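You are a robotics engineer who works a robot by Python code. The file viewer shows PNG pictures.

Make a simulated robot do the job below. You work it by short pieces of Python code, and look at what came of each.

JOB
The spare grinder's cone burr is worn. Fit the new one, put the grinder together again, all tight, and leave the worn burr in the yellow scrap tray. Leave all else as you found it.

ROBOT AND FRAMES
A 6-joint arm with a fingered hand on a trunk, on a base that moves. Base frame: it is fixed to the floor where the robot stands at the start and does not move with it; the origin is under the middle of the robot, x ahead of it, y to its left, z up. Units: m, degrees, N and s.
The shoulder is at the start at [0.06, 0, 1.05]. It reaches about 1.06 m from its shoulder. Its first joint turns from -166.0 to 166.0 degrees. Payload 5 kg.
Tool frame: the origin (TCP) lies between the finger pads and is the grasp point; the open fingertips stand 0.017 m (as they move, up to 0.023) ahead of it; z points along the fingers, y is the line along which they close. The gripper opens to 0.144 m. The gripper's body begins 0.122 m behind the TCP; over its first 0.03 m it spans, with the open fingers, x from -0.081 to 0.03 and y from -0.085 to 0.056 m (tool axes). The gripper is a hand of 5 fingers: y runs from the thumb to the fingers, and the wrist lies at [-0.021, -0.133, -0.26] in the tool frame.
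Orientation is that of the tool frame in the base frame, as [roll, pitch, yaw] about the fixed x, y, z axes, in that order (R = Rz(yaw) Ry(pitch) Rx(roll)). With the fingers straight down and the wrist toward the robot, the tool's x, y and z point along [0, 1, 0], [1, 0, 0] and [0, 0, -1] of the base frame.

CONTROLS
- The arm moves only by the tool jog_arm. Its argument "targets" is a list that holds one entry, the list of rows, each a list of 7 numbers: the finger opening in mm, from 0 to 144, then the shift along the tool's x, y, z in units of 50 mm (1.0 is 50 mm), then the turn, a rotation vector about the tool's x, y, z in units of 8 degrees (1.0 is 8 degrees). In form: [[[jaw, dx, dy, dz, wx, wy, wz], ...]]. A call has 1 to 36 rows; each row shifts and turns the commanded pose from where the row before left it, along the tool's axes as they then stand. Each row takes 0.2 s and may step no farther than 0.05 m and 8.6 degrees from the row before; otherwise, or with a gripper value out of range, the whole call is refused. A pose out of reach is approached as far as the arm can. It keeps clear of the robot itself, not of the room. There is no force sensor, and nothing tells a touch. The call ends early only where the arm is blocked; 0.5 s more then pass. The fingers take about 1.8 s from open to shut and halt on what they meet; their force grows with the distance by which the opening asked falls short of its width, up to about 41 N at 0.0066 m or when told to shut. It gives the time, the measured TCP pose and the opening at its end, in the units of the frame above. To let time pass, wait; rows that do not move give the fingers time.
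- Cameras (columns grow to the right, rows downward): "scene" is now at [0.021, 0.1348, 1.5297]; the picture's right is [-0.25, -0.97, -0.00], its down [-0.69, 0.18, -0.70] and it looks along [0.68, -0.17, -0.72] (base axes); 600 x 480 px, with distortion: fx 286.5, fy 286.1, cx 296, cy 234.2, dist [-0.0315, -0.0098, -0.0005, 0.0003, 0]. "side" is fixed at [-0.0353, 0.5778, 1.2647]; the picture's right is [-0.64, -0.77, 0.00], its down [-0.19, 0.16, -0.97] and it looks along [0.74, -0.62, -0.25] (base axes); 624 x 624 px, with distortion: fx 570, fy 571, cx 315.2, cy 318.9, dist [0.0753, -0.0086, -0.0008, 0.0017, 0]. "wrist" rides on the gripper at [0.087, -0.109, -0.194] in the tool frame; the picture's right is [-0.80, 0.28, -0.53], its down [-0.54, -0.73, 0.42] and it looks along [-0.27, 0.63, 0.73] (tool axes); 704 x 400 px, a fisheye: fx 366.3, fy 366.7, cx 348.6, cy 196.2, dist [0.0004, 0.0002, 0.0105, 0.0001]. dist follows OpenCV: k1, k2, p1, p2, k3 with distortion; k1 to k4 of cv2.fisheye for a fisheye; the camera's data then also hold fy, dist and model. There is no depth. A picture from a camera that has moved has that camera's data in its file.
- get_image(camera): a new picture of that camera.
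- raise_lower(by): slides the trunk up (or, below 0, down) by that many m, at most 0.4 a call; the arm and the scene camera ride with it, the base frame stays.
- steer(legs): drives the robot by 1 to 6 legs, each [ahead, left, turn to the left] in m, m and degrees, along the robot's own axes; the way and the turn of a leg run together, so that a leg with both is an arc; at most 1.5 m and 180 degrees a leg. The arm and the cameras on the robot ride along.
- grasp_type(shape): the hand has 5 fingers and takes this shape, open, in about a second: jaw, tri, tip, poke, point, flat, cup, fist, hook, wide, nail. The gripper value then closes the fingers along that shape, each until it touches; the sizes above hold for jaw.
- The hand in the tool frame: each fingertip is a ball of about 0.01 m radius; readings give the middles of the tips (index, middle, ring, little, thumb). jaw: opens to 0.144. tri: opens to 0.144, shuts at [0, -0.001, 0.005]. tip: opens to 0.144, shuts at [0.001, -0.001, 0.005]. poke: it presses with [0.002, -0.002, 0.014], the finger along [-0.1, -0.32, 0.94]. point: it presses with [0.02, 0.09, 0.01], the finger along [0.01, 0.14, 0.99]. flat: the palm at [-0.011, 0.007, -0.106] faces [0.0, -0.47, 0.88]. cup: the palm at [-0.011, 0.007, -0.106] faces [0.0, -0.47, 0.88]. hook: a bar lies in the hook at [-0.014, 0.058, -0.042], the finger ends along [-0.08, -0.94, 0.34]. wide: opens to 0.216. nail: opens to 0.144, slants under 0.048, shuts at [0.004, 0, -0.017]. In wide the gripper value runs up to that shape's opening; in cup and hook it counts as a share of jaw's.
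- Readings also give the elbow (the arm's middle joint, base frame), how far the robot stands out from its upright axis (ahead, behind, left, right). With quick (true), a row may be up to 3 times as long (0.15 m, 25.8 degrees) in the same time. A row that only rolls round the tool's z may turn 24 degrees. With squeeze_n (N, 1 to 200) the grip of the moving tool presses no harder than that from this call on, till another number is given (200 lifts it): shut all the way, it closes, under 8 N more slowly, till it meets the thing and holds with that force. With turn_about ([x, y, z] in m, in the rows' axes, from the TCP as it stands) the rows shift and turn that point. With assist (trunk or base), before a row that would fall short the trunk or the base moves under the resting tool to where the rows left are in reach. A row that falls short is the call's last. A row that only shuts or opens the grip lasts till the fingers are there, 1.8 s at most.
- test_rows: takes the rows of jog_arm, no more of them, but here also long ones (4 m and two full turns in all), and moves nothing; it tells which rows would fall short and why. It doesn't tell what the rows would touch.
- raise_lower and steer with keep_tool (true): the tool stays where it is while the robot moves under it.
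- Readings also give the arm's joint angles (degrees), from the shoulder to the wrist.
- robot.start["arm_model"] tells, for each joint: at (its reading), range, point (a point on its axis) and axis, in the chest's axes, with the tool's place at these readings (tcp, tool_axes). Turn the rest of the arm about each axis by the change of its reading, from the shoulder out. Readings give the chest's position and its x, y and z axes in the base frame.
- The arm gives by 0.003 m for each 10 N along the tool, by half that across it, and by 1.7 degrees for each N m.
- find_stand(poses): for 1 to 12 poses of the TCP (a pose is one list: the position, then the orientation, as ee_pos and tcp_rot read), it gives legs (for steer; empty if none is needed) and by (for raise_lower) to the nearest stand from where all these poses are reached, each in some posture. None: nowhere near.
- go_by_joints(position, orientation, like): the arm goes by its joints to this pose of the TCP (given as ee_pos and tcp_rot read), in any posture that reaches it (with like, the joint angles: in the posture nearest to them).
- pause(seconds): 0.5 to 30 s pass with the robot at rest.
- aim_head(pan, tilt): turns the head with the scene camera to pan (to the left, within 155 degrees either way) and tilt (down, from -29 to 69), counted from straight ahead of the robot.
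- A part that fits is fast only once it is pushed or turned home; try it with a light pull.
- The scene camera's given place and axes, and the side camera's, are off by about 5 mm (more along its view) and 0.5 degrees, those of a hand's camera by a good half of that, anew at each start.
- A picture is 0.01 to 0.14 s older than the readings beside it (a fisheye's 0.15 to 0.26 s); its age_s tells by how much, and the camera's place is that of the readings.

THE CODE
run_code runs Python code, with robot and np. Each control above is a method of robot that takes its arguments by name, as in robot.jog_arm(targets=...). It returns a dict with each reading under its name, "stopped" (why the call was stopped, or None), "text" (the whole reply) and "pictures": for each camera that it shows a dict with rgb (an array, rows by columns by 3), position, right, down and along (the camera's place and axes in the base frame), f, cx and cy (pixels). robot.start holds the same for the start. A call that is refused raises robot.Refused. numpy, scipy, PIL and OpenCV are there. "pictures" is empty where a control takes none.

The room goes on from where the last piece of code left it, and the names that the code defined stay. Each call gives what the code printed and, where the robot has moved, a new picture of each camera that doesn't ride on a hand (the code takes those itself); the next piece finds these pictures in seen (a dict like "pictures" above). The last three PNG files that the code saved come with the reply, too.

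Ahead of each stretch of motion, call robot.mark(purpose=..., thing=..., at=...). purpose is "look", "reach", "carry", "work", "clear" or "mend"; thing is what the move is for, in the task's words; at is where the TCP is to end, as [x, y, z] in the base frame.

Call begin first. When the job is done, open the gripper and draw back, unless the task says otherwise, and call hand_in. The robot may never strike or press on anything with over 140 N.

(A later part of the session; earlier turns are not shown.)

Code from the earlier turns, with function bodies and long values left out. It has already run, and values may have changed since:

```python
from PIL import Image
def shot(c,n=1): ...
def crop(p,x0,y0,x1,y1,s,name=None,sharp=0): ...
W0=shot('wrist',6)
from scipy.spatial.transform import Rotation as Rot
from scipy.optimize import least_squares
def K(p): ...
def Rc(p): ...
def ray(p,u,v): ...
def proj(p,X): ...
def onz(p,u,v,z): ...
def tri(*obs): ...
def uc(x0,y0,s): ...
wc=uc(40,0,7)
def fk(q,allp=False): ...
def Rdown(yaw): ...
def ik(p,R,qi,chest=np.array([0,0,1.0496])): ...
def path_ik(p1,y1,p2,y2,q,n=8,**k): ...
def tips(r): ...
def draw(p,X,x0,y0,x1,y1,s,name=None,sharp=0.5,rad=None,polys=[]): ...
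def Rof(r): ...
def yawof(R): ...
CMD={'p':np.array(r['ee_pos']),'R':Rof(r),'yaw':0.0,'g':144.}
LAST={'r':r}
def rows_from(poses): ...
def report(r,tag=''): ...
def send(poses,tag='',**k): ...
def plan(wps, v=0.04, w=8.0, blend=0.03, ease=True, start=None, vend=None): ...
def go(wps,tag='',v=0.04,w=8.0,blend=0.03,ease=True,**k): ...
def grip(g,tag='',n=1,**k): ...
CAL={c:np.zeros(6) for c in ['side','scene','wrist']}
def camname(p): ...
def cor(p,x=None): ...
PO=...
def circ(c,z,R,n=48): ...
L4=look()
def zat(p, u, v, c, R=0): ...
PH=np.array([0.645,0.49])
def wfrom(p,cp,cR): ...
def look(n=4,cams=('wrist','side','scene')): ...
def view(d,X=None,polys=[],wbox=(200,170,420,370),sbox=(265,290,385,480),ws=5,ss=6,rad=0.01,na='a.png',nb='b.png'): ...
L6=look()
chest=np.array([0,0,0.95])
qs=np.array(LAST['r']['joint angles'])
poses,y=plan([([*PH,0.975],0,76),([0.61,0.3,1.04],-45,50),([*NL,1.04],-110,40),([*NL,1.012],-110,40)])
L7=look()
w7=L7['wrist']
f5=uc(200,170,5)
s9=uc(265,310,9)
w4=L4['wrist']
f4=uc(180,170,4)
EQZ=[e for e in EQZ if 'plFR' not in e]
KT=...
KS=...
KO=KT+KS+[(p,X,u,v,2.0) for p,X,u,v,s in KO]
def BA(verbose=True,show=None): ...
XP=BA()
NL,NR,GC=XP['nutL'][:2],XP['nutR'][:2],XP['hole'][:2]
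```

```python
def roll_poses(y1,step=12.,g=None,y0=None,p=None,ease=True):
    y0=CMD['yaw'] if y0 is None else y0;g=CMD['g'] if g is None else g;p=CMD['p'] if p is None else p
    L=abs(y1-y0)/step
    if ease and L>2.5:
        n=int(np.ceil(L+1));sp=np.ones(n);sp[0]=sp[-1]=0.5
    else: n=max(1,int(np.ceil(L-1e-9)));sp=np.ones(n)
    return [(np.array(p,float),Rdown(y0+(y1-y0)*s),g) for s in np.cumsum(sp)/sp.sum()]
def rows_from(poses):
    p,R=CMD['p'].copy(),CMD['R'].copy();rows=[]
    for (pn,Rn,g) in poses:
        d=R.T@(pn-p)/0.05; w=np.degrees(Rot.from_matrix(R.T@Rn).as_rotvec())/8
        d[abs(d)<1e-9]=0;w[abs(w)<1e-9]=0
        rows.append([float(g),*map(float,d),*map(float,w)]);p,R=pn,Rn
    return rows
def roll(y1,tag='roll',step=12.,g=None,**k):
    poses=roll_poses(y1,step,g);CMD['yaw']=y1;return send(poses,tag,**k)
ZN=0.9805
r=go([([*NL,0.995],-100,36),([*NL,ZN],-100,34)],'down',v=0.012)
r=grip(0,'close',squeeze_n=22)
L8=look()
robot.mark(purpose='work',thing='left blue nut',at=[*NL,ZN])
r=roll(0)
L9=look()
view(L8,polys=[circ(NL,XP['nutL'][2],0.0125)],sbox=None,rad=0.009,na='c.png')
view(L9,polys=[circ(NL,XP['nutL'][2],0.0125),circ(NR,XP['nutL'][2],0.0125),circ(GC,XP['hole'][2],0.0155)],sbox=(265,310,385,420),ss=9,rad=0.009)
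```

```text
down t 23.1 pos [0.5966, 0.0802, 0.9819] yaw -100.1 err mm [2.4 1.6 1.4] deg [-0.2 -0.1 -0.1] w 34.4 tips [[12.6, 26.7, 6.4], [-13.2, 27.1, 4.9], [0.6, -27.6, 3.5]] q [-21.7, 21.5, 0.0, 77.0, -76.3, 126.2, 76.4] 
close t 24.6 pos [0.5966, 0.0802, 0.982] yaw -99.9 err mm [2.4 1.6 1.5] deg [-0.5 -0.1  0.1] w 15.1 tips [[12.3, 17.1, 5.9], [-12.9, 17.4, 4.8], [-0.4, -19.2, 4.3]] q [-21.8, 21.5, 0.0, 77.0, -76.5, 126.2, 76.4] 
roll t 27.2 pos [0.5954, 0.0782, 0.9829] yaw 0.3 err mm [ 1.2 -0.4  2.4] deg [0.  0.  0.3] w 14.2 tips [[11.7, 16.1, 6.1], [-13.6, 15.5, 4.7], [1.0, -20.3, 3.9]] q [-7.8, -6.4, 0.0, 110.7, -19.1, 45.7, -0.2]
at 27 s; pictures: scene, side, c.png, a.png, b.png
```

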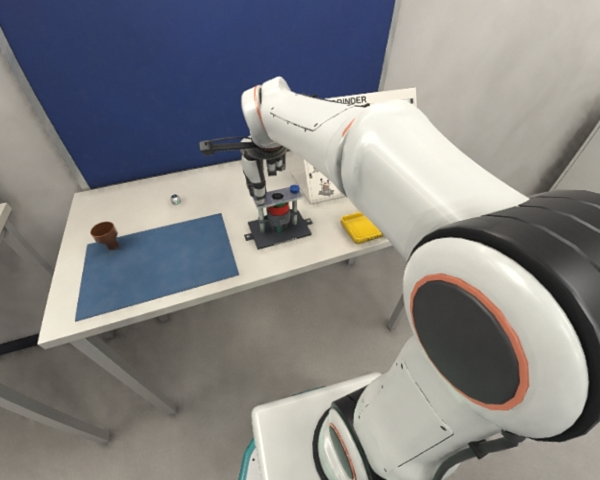

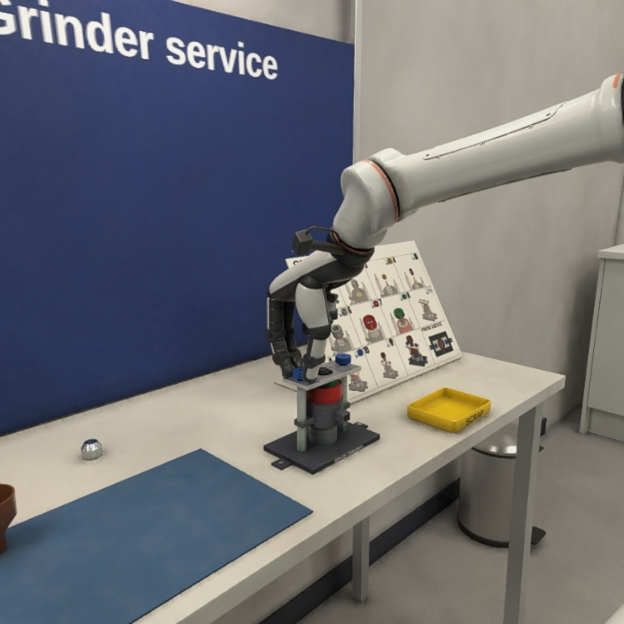

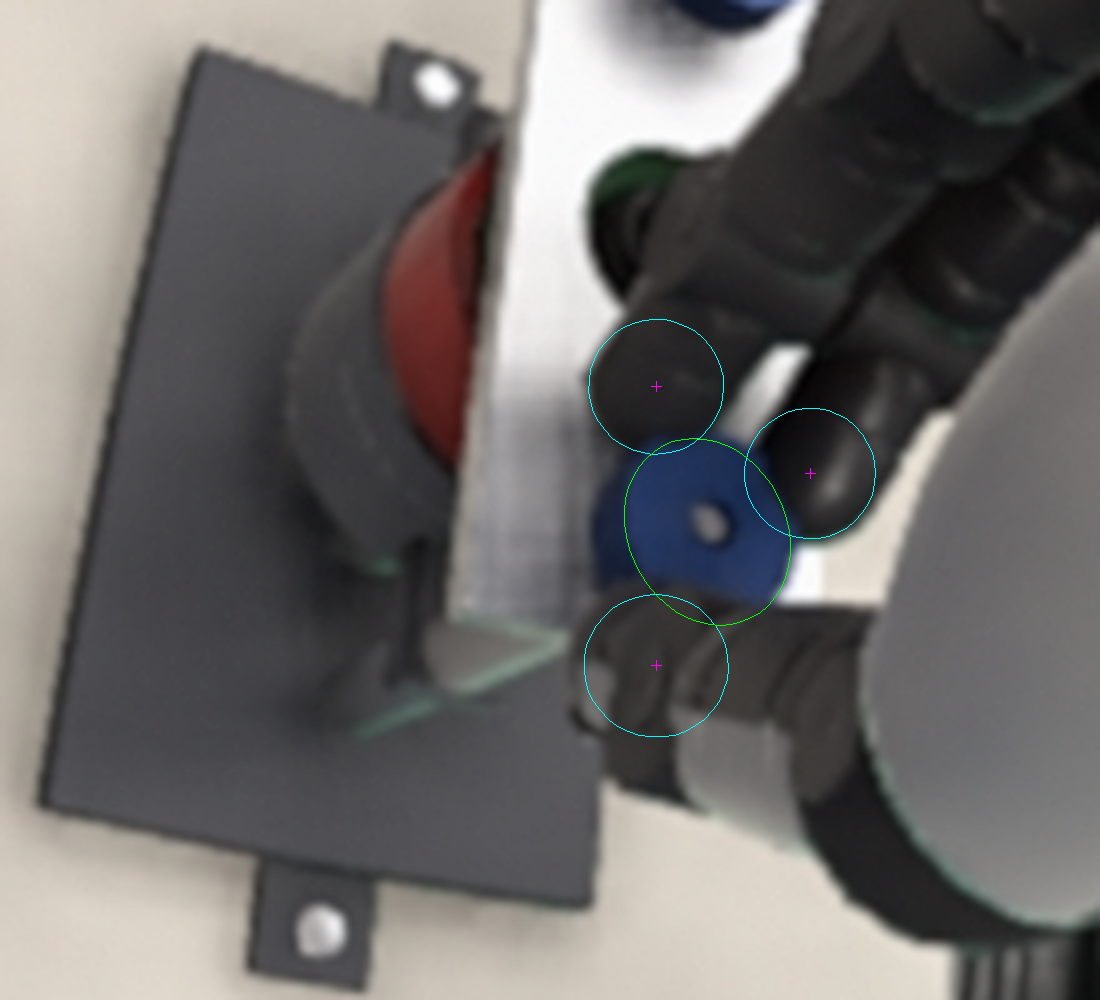

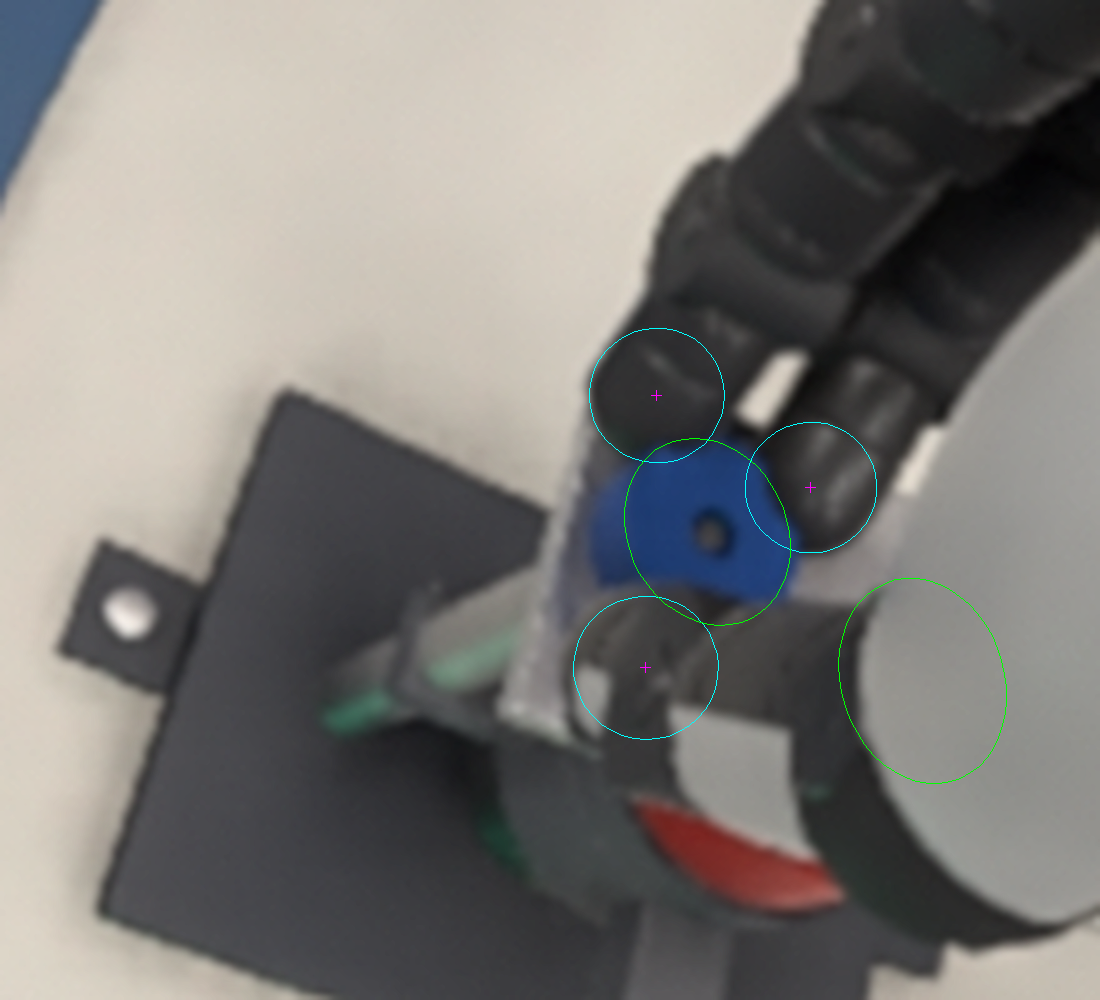

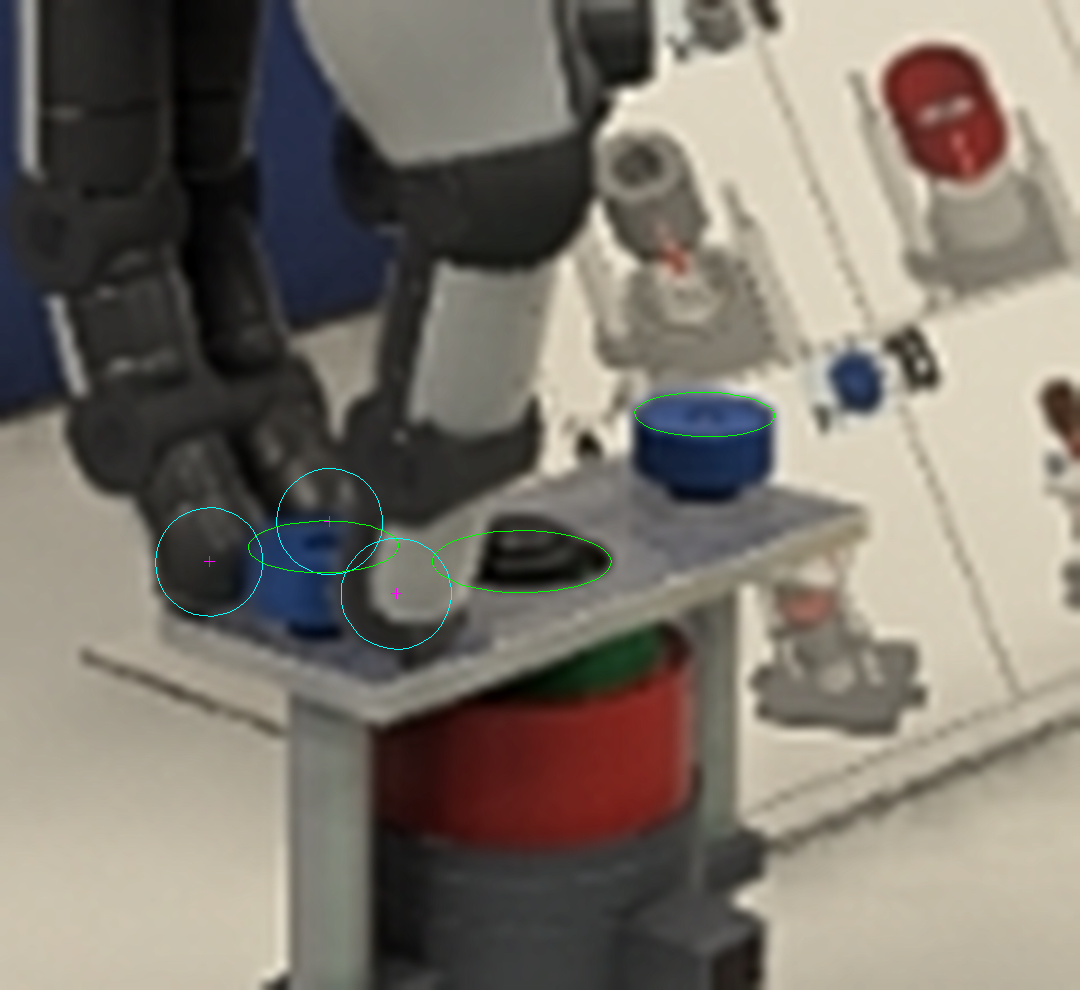

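```python
r=roll(100)
L10=look()
r=grip(32,'open')
L11=look()
r=roll(-100,'back',step=22)
L12=look()
view(L10,polys=[circ(NL,XP['nutL'][2],0.0125)],sbox=None,rad=0.009,na='c.png')
view(L12,polys=[circ(NL,XP['nutL'][2],0.0125),circ(NR,XP['nutL'][2],0.0125),circ(GC,XP['hole'][2],0.0155)],sbox=None,ss=9,rad=0.009)
def strip(ds,cam,box,s,name,polys=[]):
    ims=[draw(cor(d[cam]),None,*box,s,None,polys=polys) for d in ds];Image.fromarray(np.hstack(ims)).save(name)
strip([L7,L8,L9,L10,L11,L12],'side',(288,360,316,390),10,'b.png',[circ(NL,XP['nutL'][2],0.0125)])
```

```text
roll t 29.5 pos [0.5962, 0.0779, 0.9828] yaw 99.9 err mm [ 2.  -0.7  2.3] deg [ 0.1 -0.6 -0.1] w 14.5 tips [[11.7, 16.1, 6.1], [-13.6, 15.5, 4.7], [1.0, -20.3, 3.9]] q [5.0, 21.7, 0.0, 76.6, -0.9, 111.9, -143.8] 
open t 31.8 pos [0.5962, 0.0792, 0.9827] yaw 99.8 err mm [2.  0.6 2.2] deg [-0.2 -0.1 -0.2] w 31.6 tips [[11.3, 25.9, 6.1], [-12.6, 25.8, 4.9], [-0.2, -27.7, 5.0]] q [4.8, 22.0, 0.0, 76.1, -1.3, 112.4, -143.6] 
back t 35.0 pos [0.5961, 0.0795, 0.9823] yaw -99.9 err mm [1.9 0.9 1.8] deg [-0.1 -0.2  0.1] w 32.1 tips [[11.3, 25.9, 6.1], [-12.9, 25.7, 5.9], [0.5, -26.1, 3.9]] q [-21.7, 21.4, 0.0, 77.1, -76.1, 126.1, 76.6]
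at 35 s; pictures: scene, side, c.png, a.png, b.png
```

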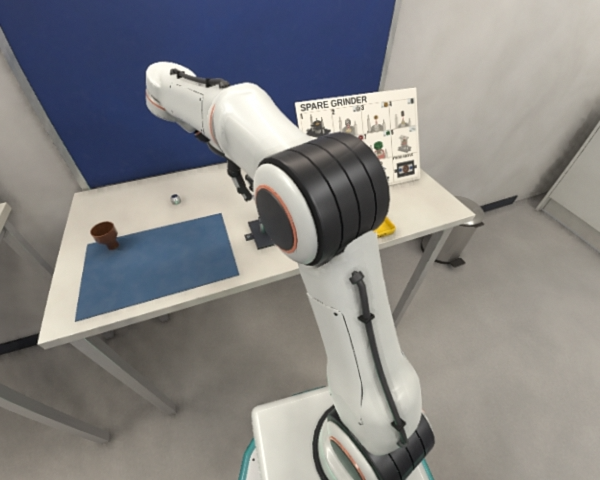

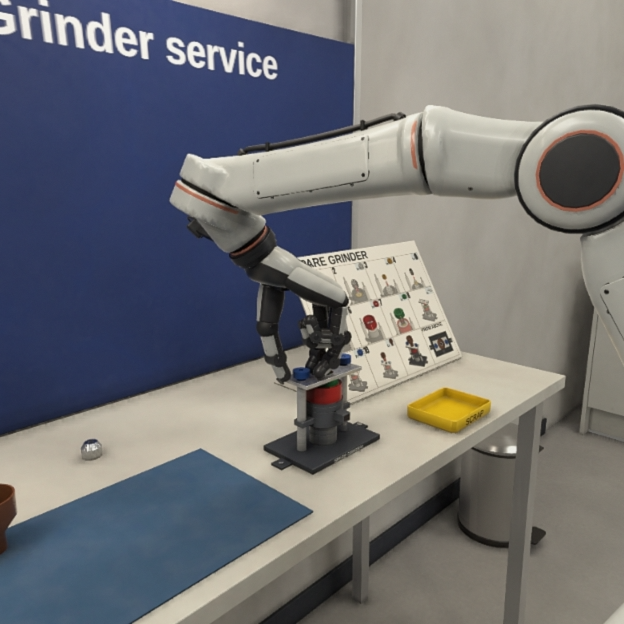

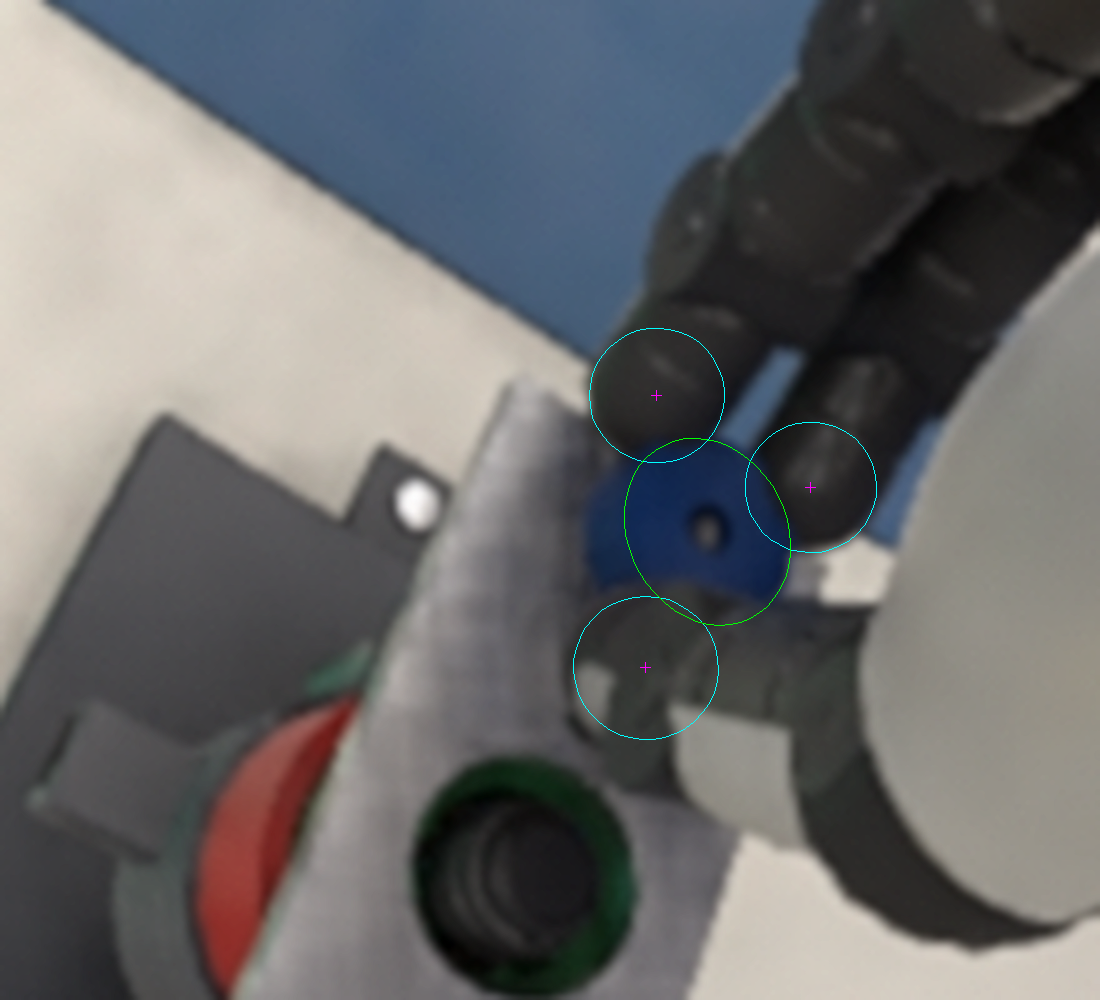

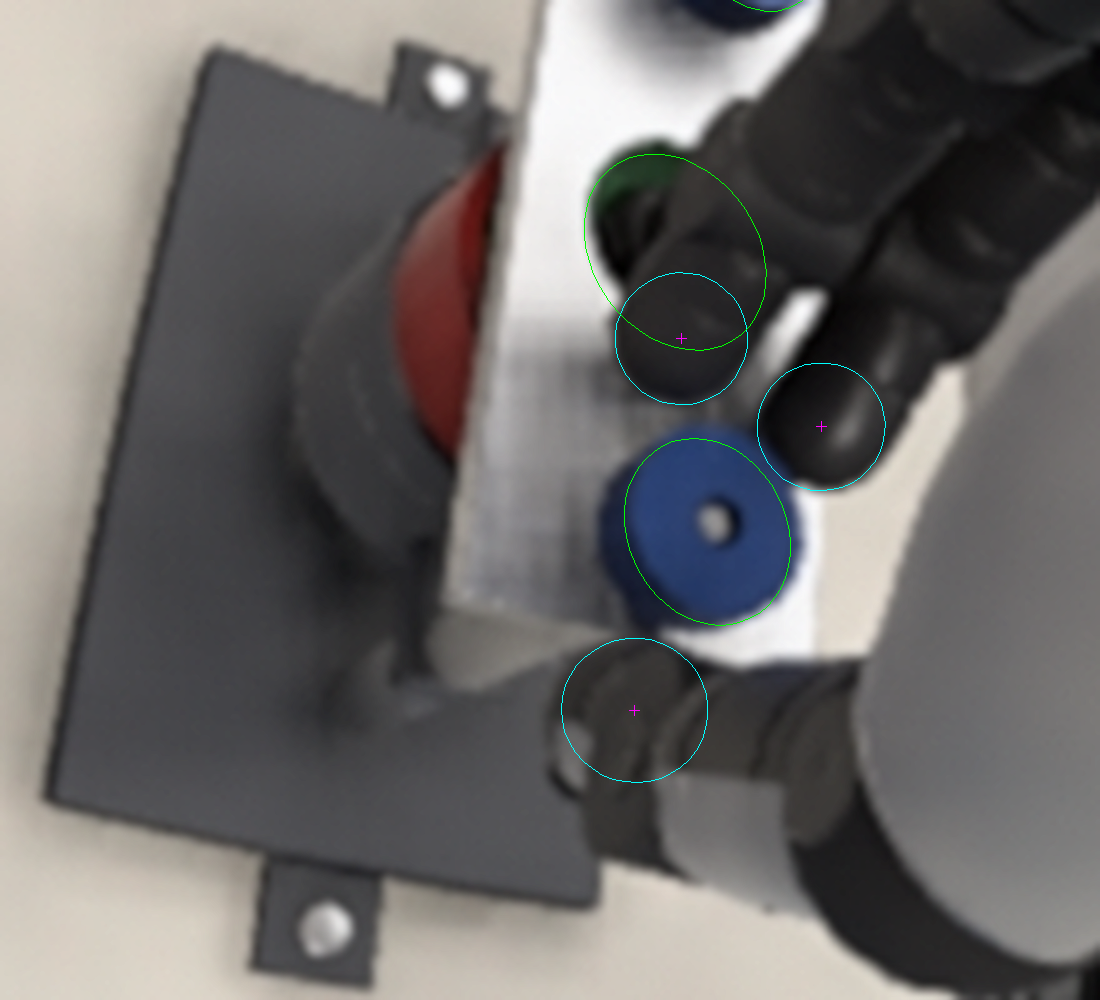

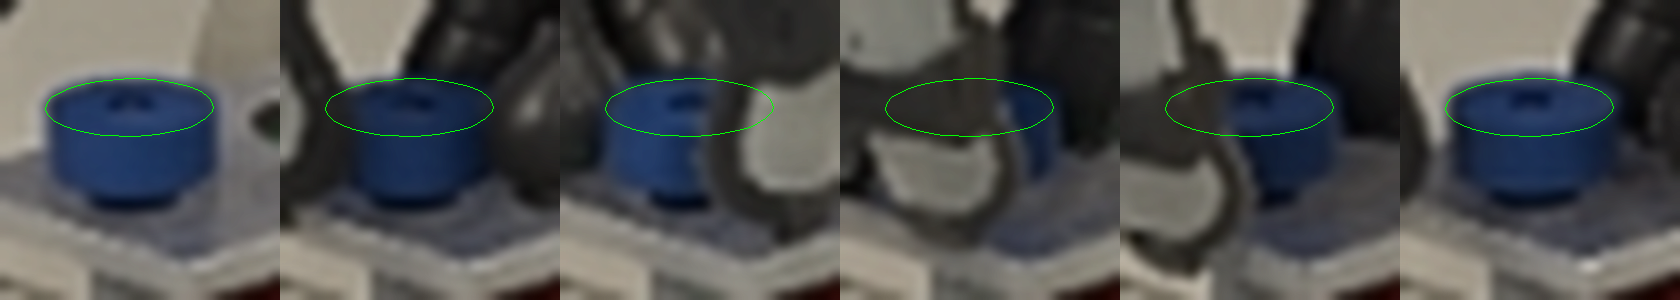

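```python
from scipy.ndimage import shift as ndshift, map_coordinates
def vshift(ref,cur,box,rng=(-10,2),chan=None):
    # vertical sub-pixel shift (px, negative = up) of a patch, by normalised correlation
    x0,y0,x1,y1=box
    f=chan or (lambda im: im[...,2].astype(float)-im[...,0].astype(float))
    A=f(ref['rgb']);B=f(cur['rgb']);yy,xx=np.mgrid[y0:y1,x0:x1].astype(float)
    a=A[y0:y1,x0:x1];a=a-a.mean();best=[]
    for s in np.arange(rng[0],rng[1],0.02):
        b=map_coordinates(B,[yy+s,xx],order=3 if False else 1);b=b-b.mean()
        best.append(((a*b).sum()/np.sqrt((a*a).sum()*(b*b).sum()),s))
    c,s=max(best);return round(s,2),round(c,3)
BOXL=(296,370,306,380)
lum=lambda im: im[...,2].astype(float)
def nuth(d,box=BOXL,ref=None):
    ref=ref or L7['side']
    s,c=vshift(ref,d['side'],box,chan=lum);s2,c2=vshift(ref,d['side'],(box[0],box[1]-5,box[2],box[3]+3))
    return 'rise mm: %.2f (%.2f), %.2f (%.2f)'%(-s*1.5,c,-s2*1.5,c2)
print(nuth(L12))
def stroke(y0,y1,gopen=32,step=14.,back=True,tag='stroke',sq=22):
    p=CMD['p'].copy();assert abs(CMD['yaw']-y0)<1e-6
    poses=([(p,Rdown(y0),0)] if CMD['g']>0 else [])+roll_poses(y1,step,0,y0,p)
    if back: poses+=[(p,Rdown(y1),gopen)]+roll_poses(y0,22,gopen,y1,p)
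    CMD['yaw']=y0 if back else y1
    return send(poses,tag,squeeze_n=sq)
r=stroke(-100,100)
L13=look();print(nuth(L13))
view(L13,polys=[circ(NL,XP['nutL'][2],0.0125)],sbox=None,ss=9,rad=0.009)
strip([L7,L12,L13],'side',(288,360,316,390),12,'b.png',[circ(NL,XP['nutL'][2],0.0125)])
```

```text
rise mm: 0.39 (0.82), 0.69 (0.99)
stroke t 43.3 pos [0.6267, 0.0846, 0.9845] yaw -79.6 err mm [32.5  6.   4. ] deg [ 0.6 -5.1 20.3] w 30.5 tips [[11.3, 25.9, 6.1], [-14.8, 17.1, 1.2], [0.4, -27.8, 4.5]] q [-22.5, 14.0, 0.0, 86.7, -68.3, 101.6, 77.7] STOP: stopped in row 29: the arm was blocked; the commanded pose is now the measured one
time_s: 43.3
ee_pos: [0.6267, 0.0846, 0.9845]
tcp_rot: [-179.4, -5.1, 10.3]
grip_width: 0.0305
shape: tri
fingertips: [[0.0113, 0.0259, 0.0061], [-0.0148, 0.0171, 0.0012], [-0.0356, -0.0099, -0.0789], [-0.0509, -0.0119, -0.0878], [0.0004, -0.0278, 0.0045]]
joint angles: [-22.5, 14.0, 0.0, 86.7, -68.3, 101.6, 77.7]
elbow: [0.1738, 0.0471, 1.284]
joints allow a turn about the tool's z of: [50.0, -200.0]
trunk travel left (down, up): [-0.359, 0.231]
robot x, y, heading: [0.0012, 0.0003, 0.4]
stands out: [0.687, 0.319, 0.319, 0.319]
chest position: [0.0048, 0.0001, 0.9496]
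chest axes: [[1.0, -0.0008, -0.0039], [0.0008, 1.0, -0.0004], [0.0039, 0.0004, 1.0]]
head pan, tilt: [-14.4, 45.6]
stopped in row 29: the arm was blocked; the commanded pose is now the measured one
Traceback (most recent call last):
  File "code19", line 26, in <module>
    r=stroke(-100,100)
  File "code19", line 25, in stroke
    return send(poses,tag,squeeze_n=sq)
  File "code6", line 25, in send
    print(r['text']);raise RuntimeError('stopped')
                     ^^^^^^^^^^^^^^^^^^^^^^^^^^^^^
RuntimeError: stopped
at 43 s; pictures: scene, side
```

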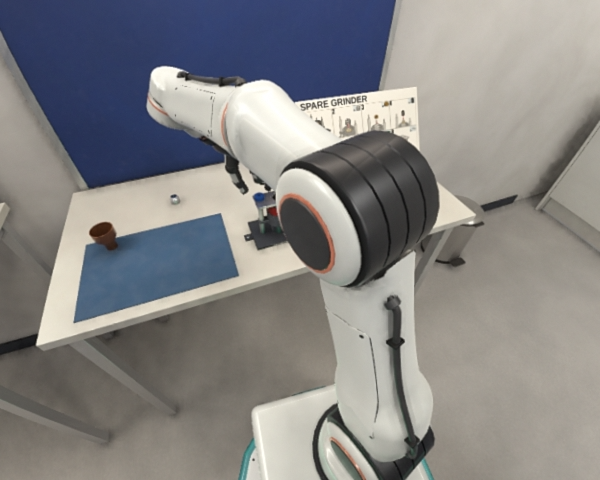

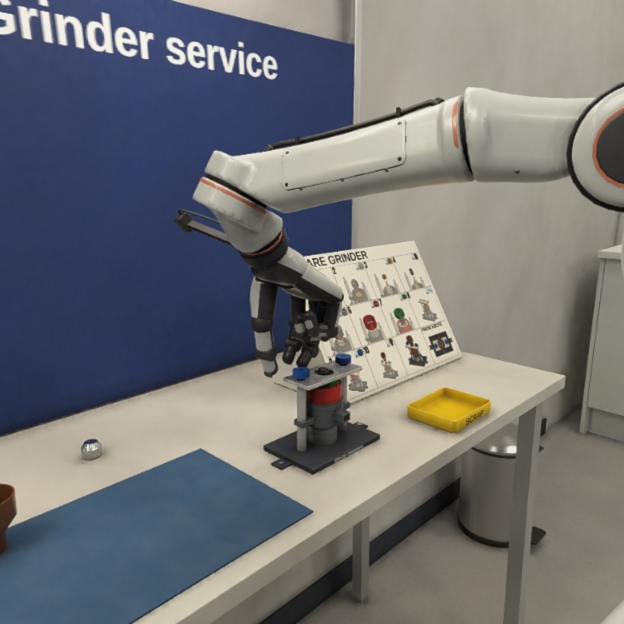

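```python
rb=LAST['r']
CMD['p']=np.array(rb['ee_pos']);CMD['R']=Rof(rb);CMD['yaw']=yawof(CMD['R']);CMD['g']=32
L14=look();print(nuth(L14));print(L14['wrist']['given'],L14['wrist']['position'],L14['tips'])
view(L14,polys=[circ(NL,XP['nutL'][2],0.0125),circ(NR,XP['nutL'][2],0.0125)],wbox=(200,130,480,370),ws=4,sbox=(245,310,385,420),ss=8,rad=0.009)
strip([L7,L14],'side',(255,340,390,480),5,'c.png')
```

```text
rise mm: 1.20 (0.92), 2.07 (0.98)
[0.6748 0.2016 1.1854] [0.6758 0.2022 1.1866] [[0.643  0.0613 0.9792]
 [0.6154 0.0652 0.9818]
 [0.5833 0.0859 1.06  ]
 [0.5672 0.0849 1.0675]
 [0.6225 0.1121 0.9803]]
at 43 s; pictures: a.png, b.png, c.png
```

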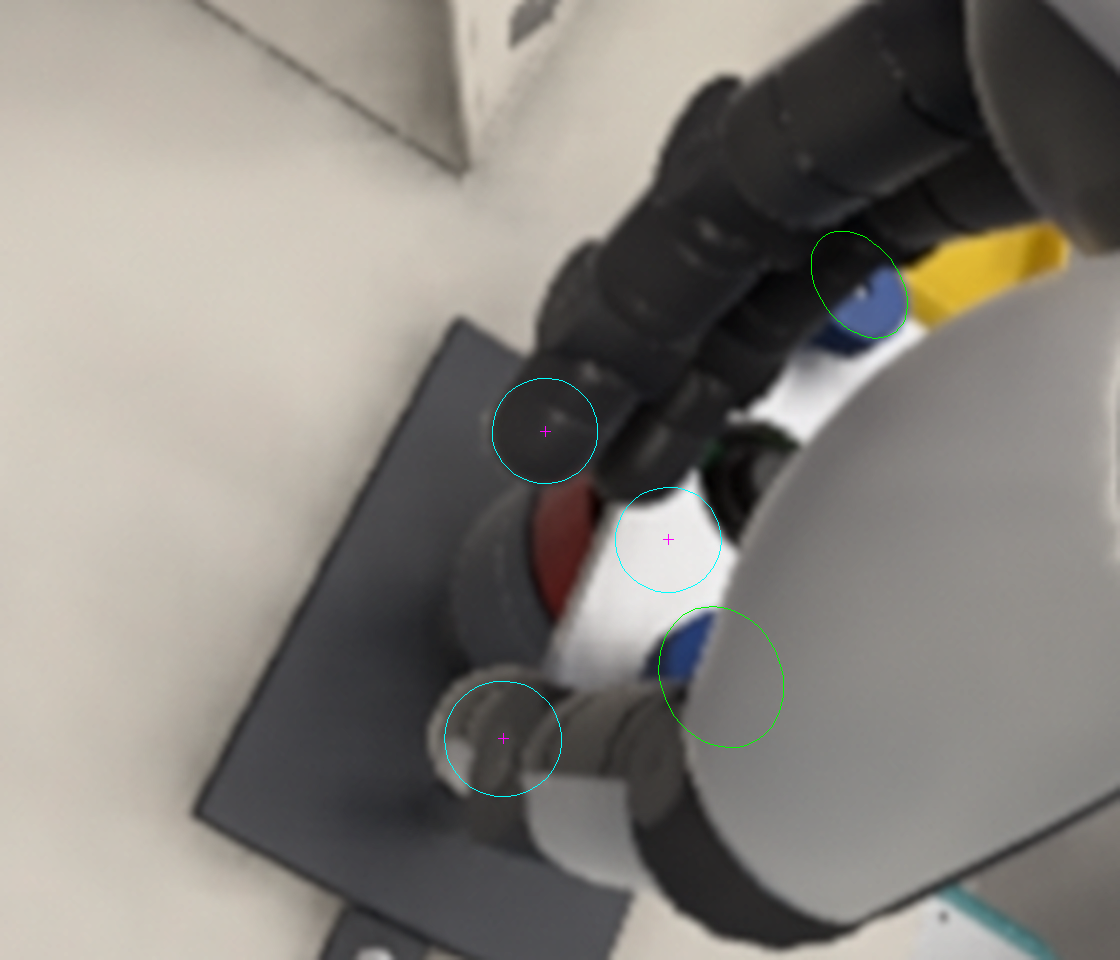

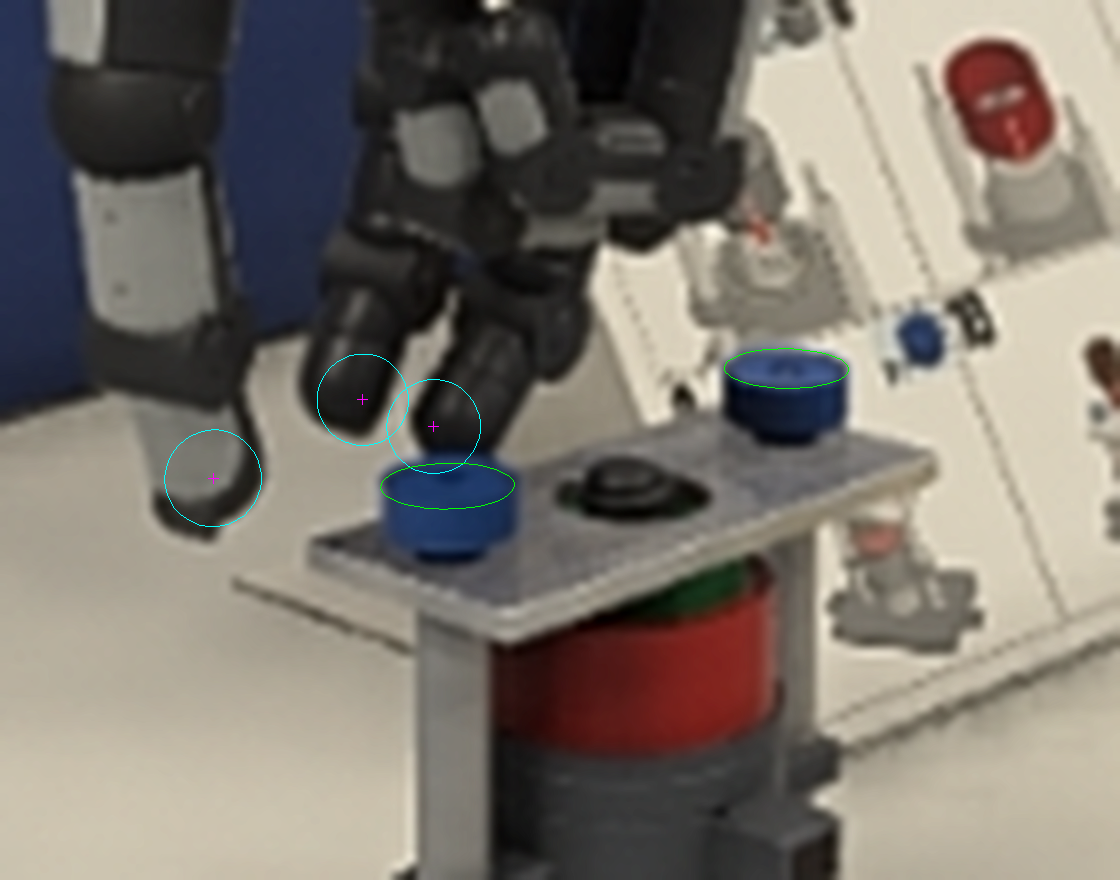

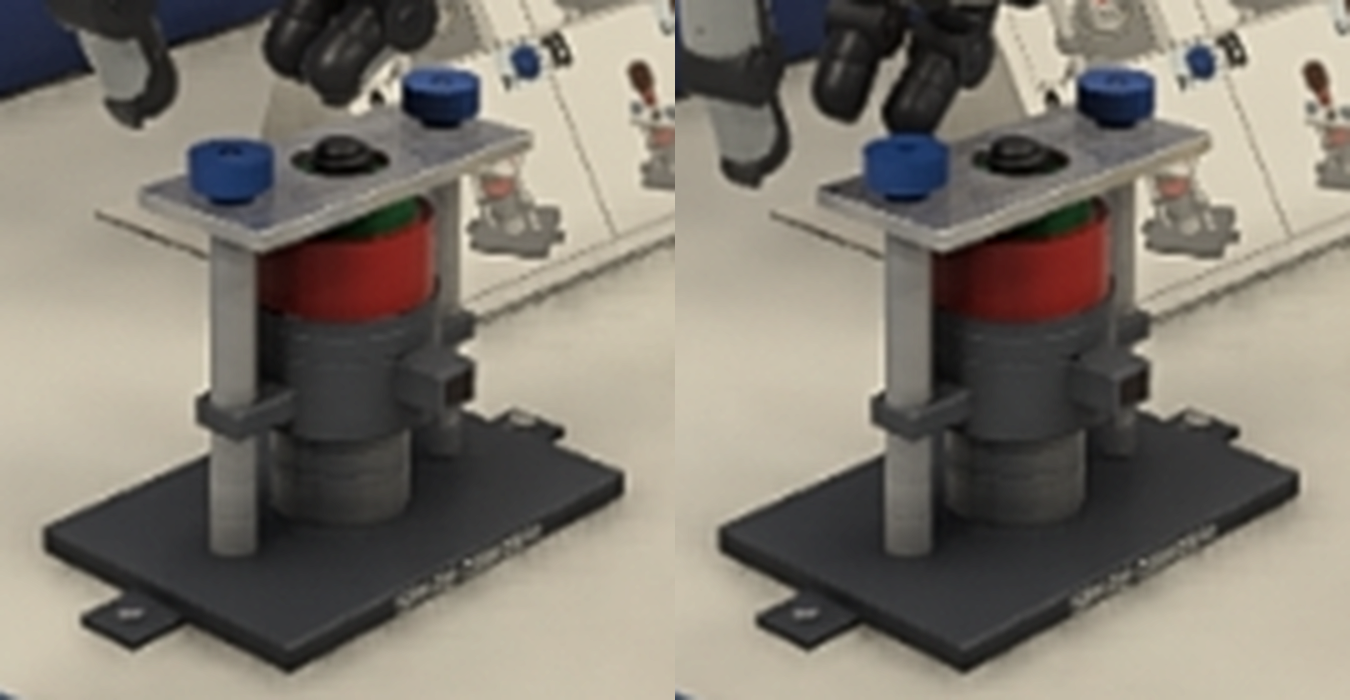

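```python
from scipy.spatial.transform import Slerp
robot.mark(purpose='mend',thing='left blue nut',at=[0.5954,0.0764,1.008])
p0,R0=CMD['p'].copy(),CMD['R'].copy();p1=L7['cmd']['p'];R1=Rdown(-100)
sl=Slerp([0,1],Rot.from_matrix([R0,R1]))
poses=[(p0+[0,0,0.008],R0,38),(p0+[0,0,0.02],R0,38)]
for s in [0.1,0.3,0.55,0.8,0.95,1]:
    poses.append(((p0+[0,0,0.028])*(1-s)+p1*s,sl(s).as_matrix(),38))
CMD['yaw']=-100.
r=send(poses,'mend');print(r['text'])
L15=look()
view(L15,polys=[circ(NL,XP['nutL'][2],0.0125),circ(NR,XP['nutL'][2],0.0125),circ(GC,XP['hole'][2],0.0155)],sbox=(265,310,385,420),ss=9,rad=0.009)
```

```text
mend t 45.2 pos [0.5888, 0.0793, 1.0111] yaw -103.0 err mm [-6.6  2.9  3.1] deg [-0.3  1.4 -3. ] w 36.1 tips [[12.1, 29.8, 6.4], [-12.5, 28.5, 6.2], [-0.3, -30.1, 5.3]] q [-21.4, 22.5, 0.0, 71.6, -83.2, 137.5, 68.1] 
time_s: 45.2
ee_pos: [0.5888, 0.0793, 1.0111]
tcp_rot: [179.4, 1.3, -13.0]
grip_width: 0.0361
shape: tri
fingertips: [[0.0121, 0.0298, 0.0064], [-0.0125, 0.0285, 0.0062], [-0.0356, -0.0099, -0.0789], [-0.0509, -0.0119, -0.0878], [-0.0003, -0.0301, 0.0053]]
joint angles: [-21.4, 22.5, 0.0, 71.6, -83.2, 137.5, 68.1]
elbow: [0.2213, 0.0638, 1.2603]
joints allow a turn about the tool's z of: [10.0, -220.0]
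trunk travel left (down, up): [-0.359, 0.231]
robot x, y, heading: [0.0018, 0.0036, 0.0]
stands out: [0.726, 0.319, 0.319, 0.319]
chest position: [0.0033, 0.0018, 0.9498]
chest axes: [[1.0, 0.0004, -0.0012], [-0.0004, 1.0, -0.0009], [0.0012, 0.0009, 1.0]]
head pan, tilt: [-14.4, 45.6]
at 45 s; pictures: scene, side, a.png, b.png
```

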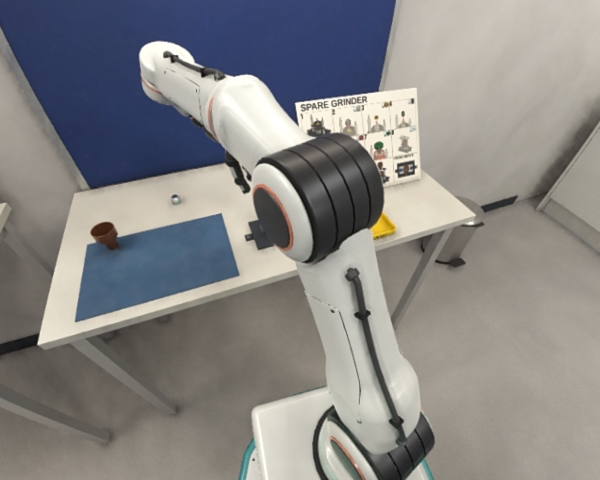

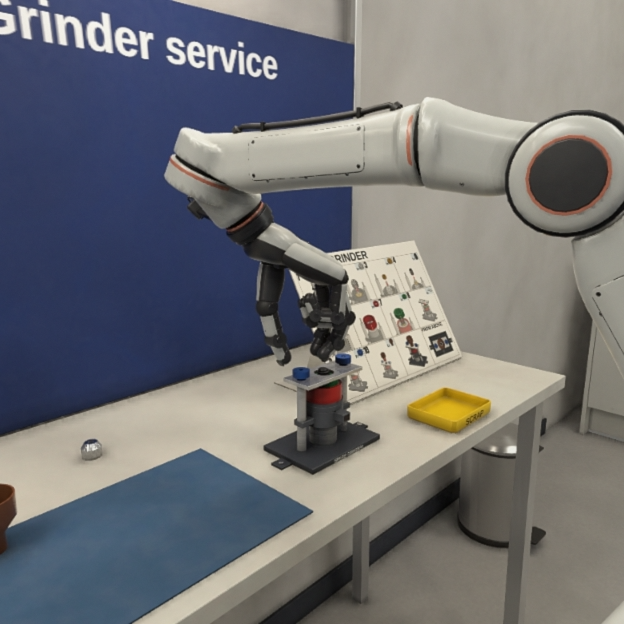

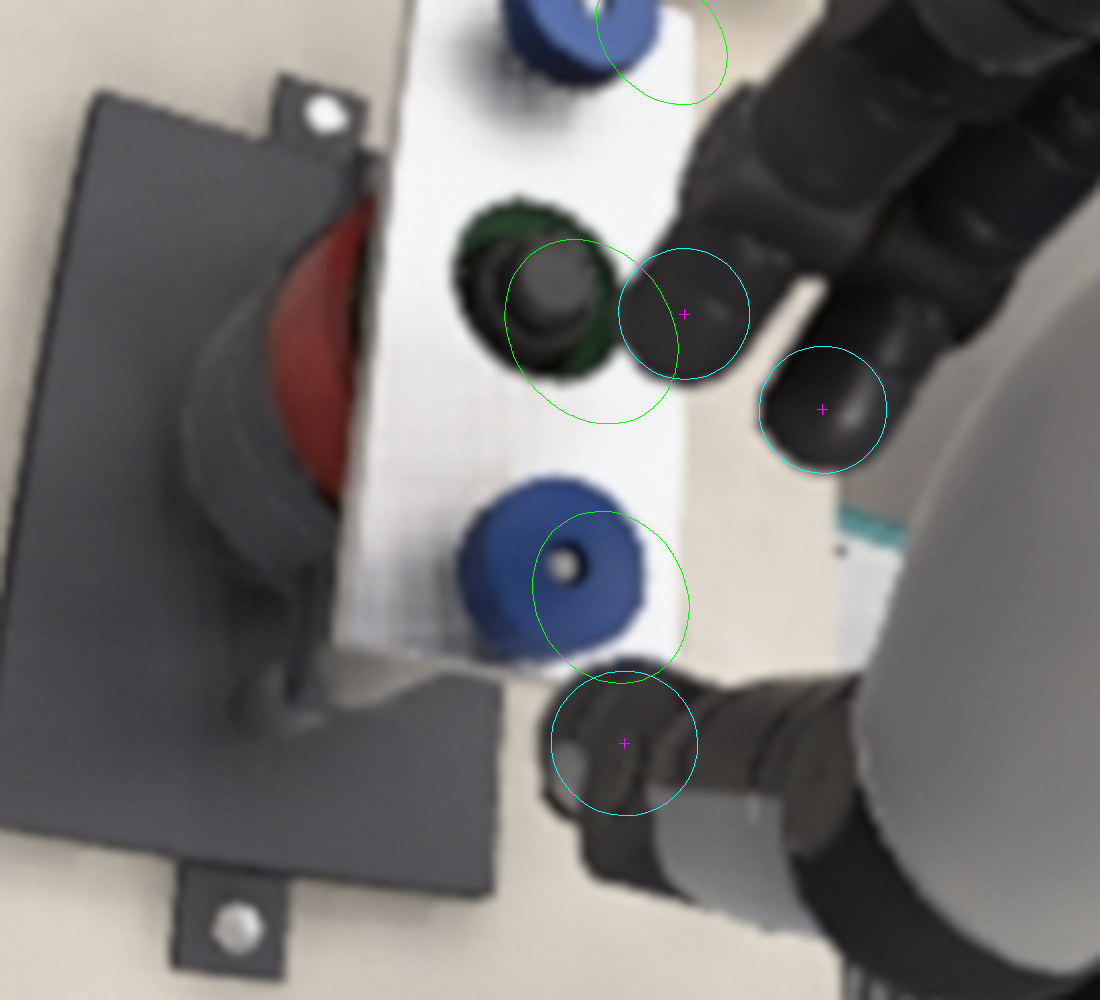

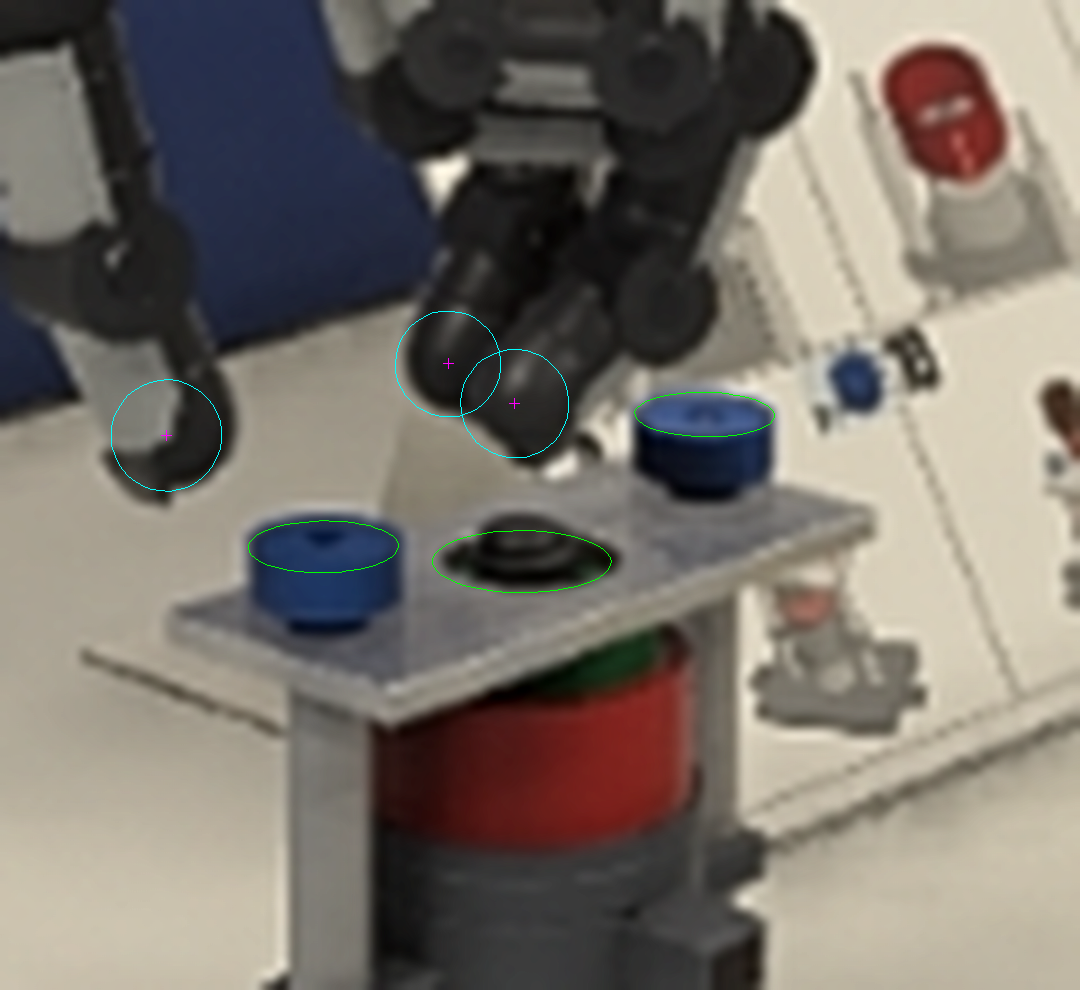

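```python
def rect(c,psi,hx,hy):
    R2=np.array([[np.cos(psi),-np.sin(psi)],[np.sin(psi),np.cos(psi)]])
    return np.array(c)+np.array([[-hx,-hy],[hx,-hy],[hx,hy],[-hx,hy]])@R2.T
BM=np.array([0.5988,0.0313,np.radians(6.1),0.054,0.079,0.8484,0.8404])
def base_pts(bm,cam,n=24):
    Q=rect(bm[:2],*bm[2:5]);A=[];T=[];N=[]
    for i in range(4):
        a,b=Q[i],Q[(i+1)%4];t=(b-a)/np.linalg.norm(b-a);nn=np.array([t[1],-t[0]])
        z=bm[6] if (cam[:2]-a)@nn>0 else bm[5]
        for s in np.linspace(0.06,0.94,n):
            A.append([*(a+(b-a)*s),z]);T.append([*t,0]);N.append([*nn,0])
    return np.array(A),np.array(T),np.array(N)
def edges(p,bm,rng=4):
    g=p['rgb'].astype(float).mean(2);A,T,N=base_pts(bm,p['position'])
    u=proj(p,A);t=proj(p,A+T*1e-3)-u;t/=np.linalg.norm(t,axis=1)[:,None];n=np.c_[t[:,1],-t[:,0]]
    n*=np.sign(((proj(p,A+N*1e-3)-u)*n).sum(1))[:,None]
    out=[];s=np.arange(-rng-3,rng+3.01,0.25)
    for i in range(len(A)):
        if not(8<u[i,0]<g.shape[1]-8 and 8<u[i,1]<g.shape[0]-8): continue
        pr=np.mean([map_coordinates(g,[u[i,1]+s*n[i,1]+k*t[i,1],u[i,0]+s*n[i,0]+k*t[i,0]],order=1,mode='nearest') for k in(-1,0,1)],0)
        d=pr[8:]-pr[:-8];j=np.argmax(d[8:-8])+12
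        lo,hi=pr[j-12],pr[j+12]
        if not(lo<105 and hi>135 and hi-lo>70): continue
        seg=pr[j-12:j+13];e=s[j+12]-np.trapezoid((seg-lo)/(hi-lo),dx=0.25)
        out.append((i,u[i]+e*n[i],n[i]))
    return np.array([o[0] for o in out]),np.array([o[1] for o in out]),np.array([o[2] for o in out])
def posed(p,cp,cR,x,cal=None):
    return cor(wfrom(p,cp+x[:3],Rot.from_rotvec(x[3:]).as_matrix()@cR),CAL['wrist'] if cal is None else cal)
def locate(d,cp=None,cR=None,sp=(0.003,0.003,0.003),sr=0.1,rngs=(8,3,2),pr=True):
    cp=d['cmd']['p'] if cp is None else cp;cR=d['cmd']['R'] if cR is None else cR;x=np.zeros(6)
    for rg in rngs:
        q=posed(d['wrist'],cp,cR,x);I,U_,N_=edges(q,BM,rg)
        if len(I)<8: print('few edges');return x
        A=base_pts(BM,q['position'])[0][I]
        f=lambda x:np.r_[((proj(posed(d['wrist'],cp,cR,x),A)-U_)*N_).sum(1)/0.5,x[:3]/sp,x[3:]/np.radians(sr)]
        s=least_squares(f,x,loss='cauchy',x_scale=0.001);x=s.x
    if pr: print('loc off mm',(x[:3]*1000).round(1),'deg',np.degrees(x[3:]).round(2),'n',len(I),'sides',np.bincount(I//24,minlength=4),'med px %.2f'%np.median(abs(s.fun[:-6]*.5)),'sd',(np.sqrt(np.diag(np.linalg.inv(s.jac.T@s.jac)))[:3]*1000).round(1))
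    return x
for d in [L7,L8,L9,L10,L11,L12]: locate(d)
x=locate(L15,np.array(L15['r']['ee_pos'])-[0.002,0,0.001],Rof(L15['r']))
q=posed(L15['wrist'],np.array(L15['r']['ee_pos'])-[0.002,0,0.001],Rof(L15['r']),x)
Q=rect(BM[:2],*BM[2:5]);BP=[np.c_[np.vstack([np.linspace(Q[i],Q[(i+1)%4],10) for i in range(4)]),np.full(40,z)] for z in BM[5:7]]
draw(q,[XP['boltL'],XP['boltR']],170,150,420,380,5,'a.png',polys=BP+[circ(NL,XP['nutL'][2],0.0125),circ(NR,XP['nutL'][2],0.0125),circ(GC,XP['hole'][2],0.0155)])
```

```text
loc off mm [-0.6 -1.2 -2.8] deg [-0.03 -0.02 -0.03] n 49 sides [12 24 10  3] med px 0.11 sd [0.3 0.4 0.7]
loc off mm [-1.4 -1.6 -3.3] deg [-0.03 -0.01 -0.03] n 47 sides [ 9 24 11  3] med px 0.14 sd [0.3 0.3 0.7]
loc off mm [ 1.4 -1.1 -3.8] deg [-0.05  0.02  0.03] n 56 sides [ 9  9 18 20] med px 0.11 sd [0.3 0.3 0.5]
loc off mm [ 2.4 -0.1  0. ] deg [ 0.  -0.  -3.5] n 31 sides [ 0  0  8 23] med px 0.11 sd [0.3 1.2 2.8]
loc off mm [0.9 1.2 0.5] deg [ 0.01 -0.   -0.06] n 32 sides [ 0  0  8 24] med px 0.09 sd [0.3 1.3 2.9]
loc off mm [-0.2 -1.  -3.3] deg [0.   0.01 0.45] n 43 sides [ 9 24 10  0] med px 0.09 sd [0.3 0.3 0.6]
loc off mm [ 0.7 -1.3 -4.8] deg [-0.04 -0.06  0.03] n 53 sides [12 24 10  7] med px 0.17 sd [0.5 0.4 0.7]
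at 45 s; pictures: a.png
```

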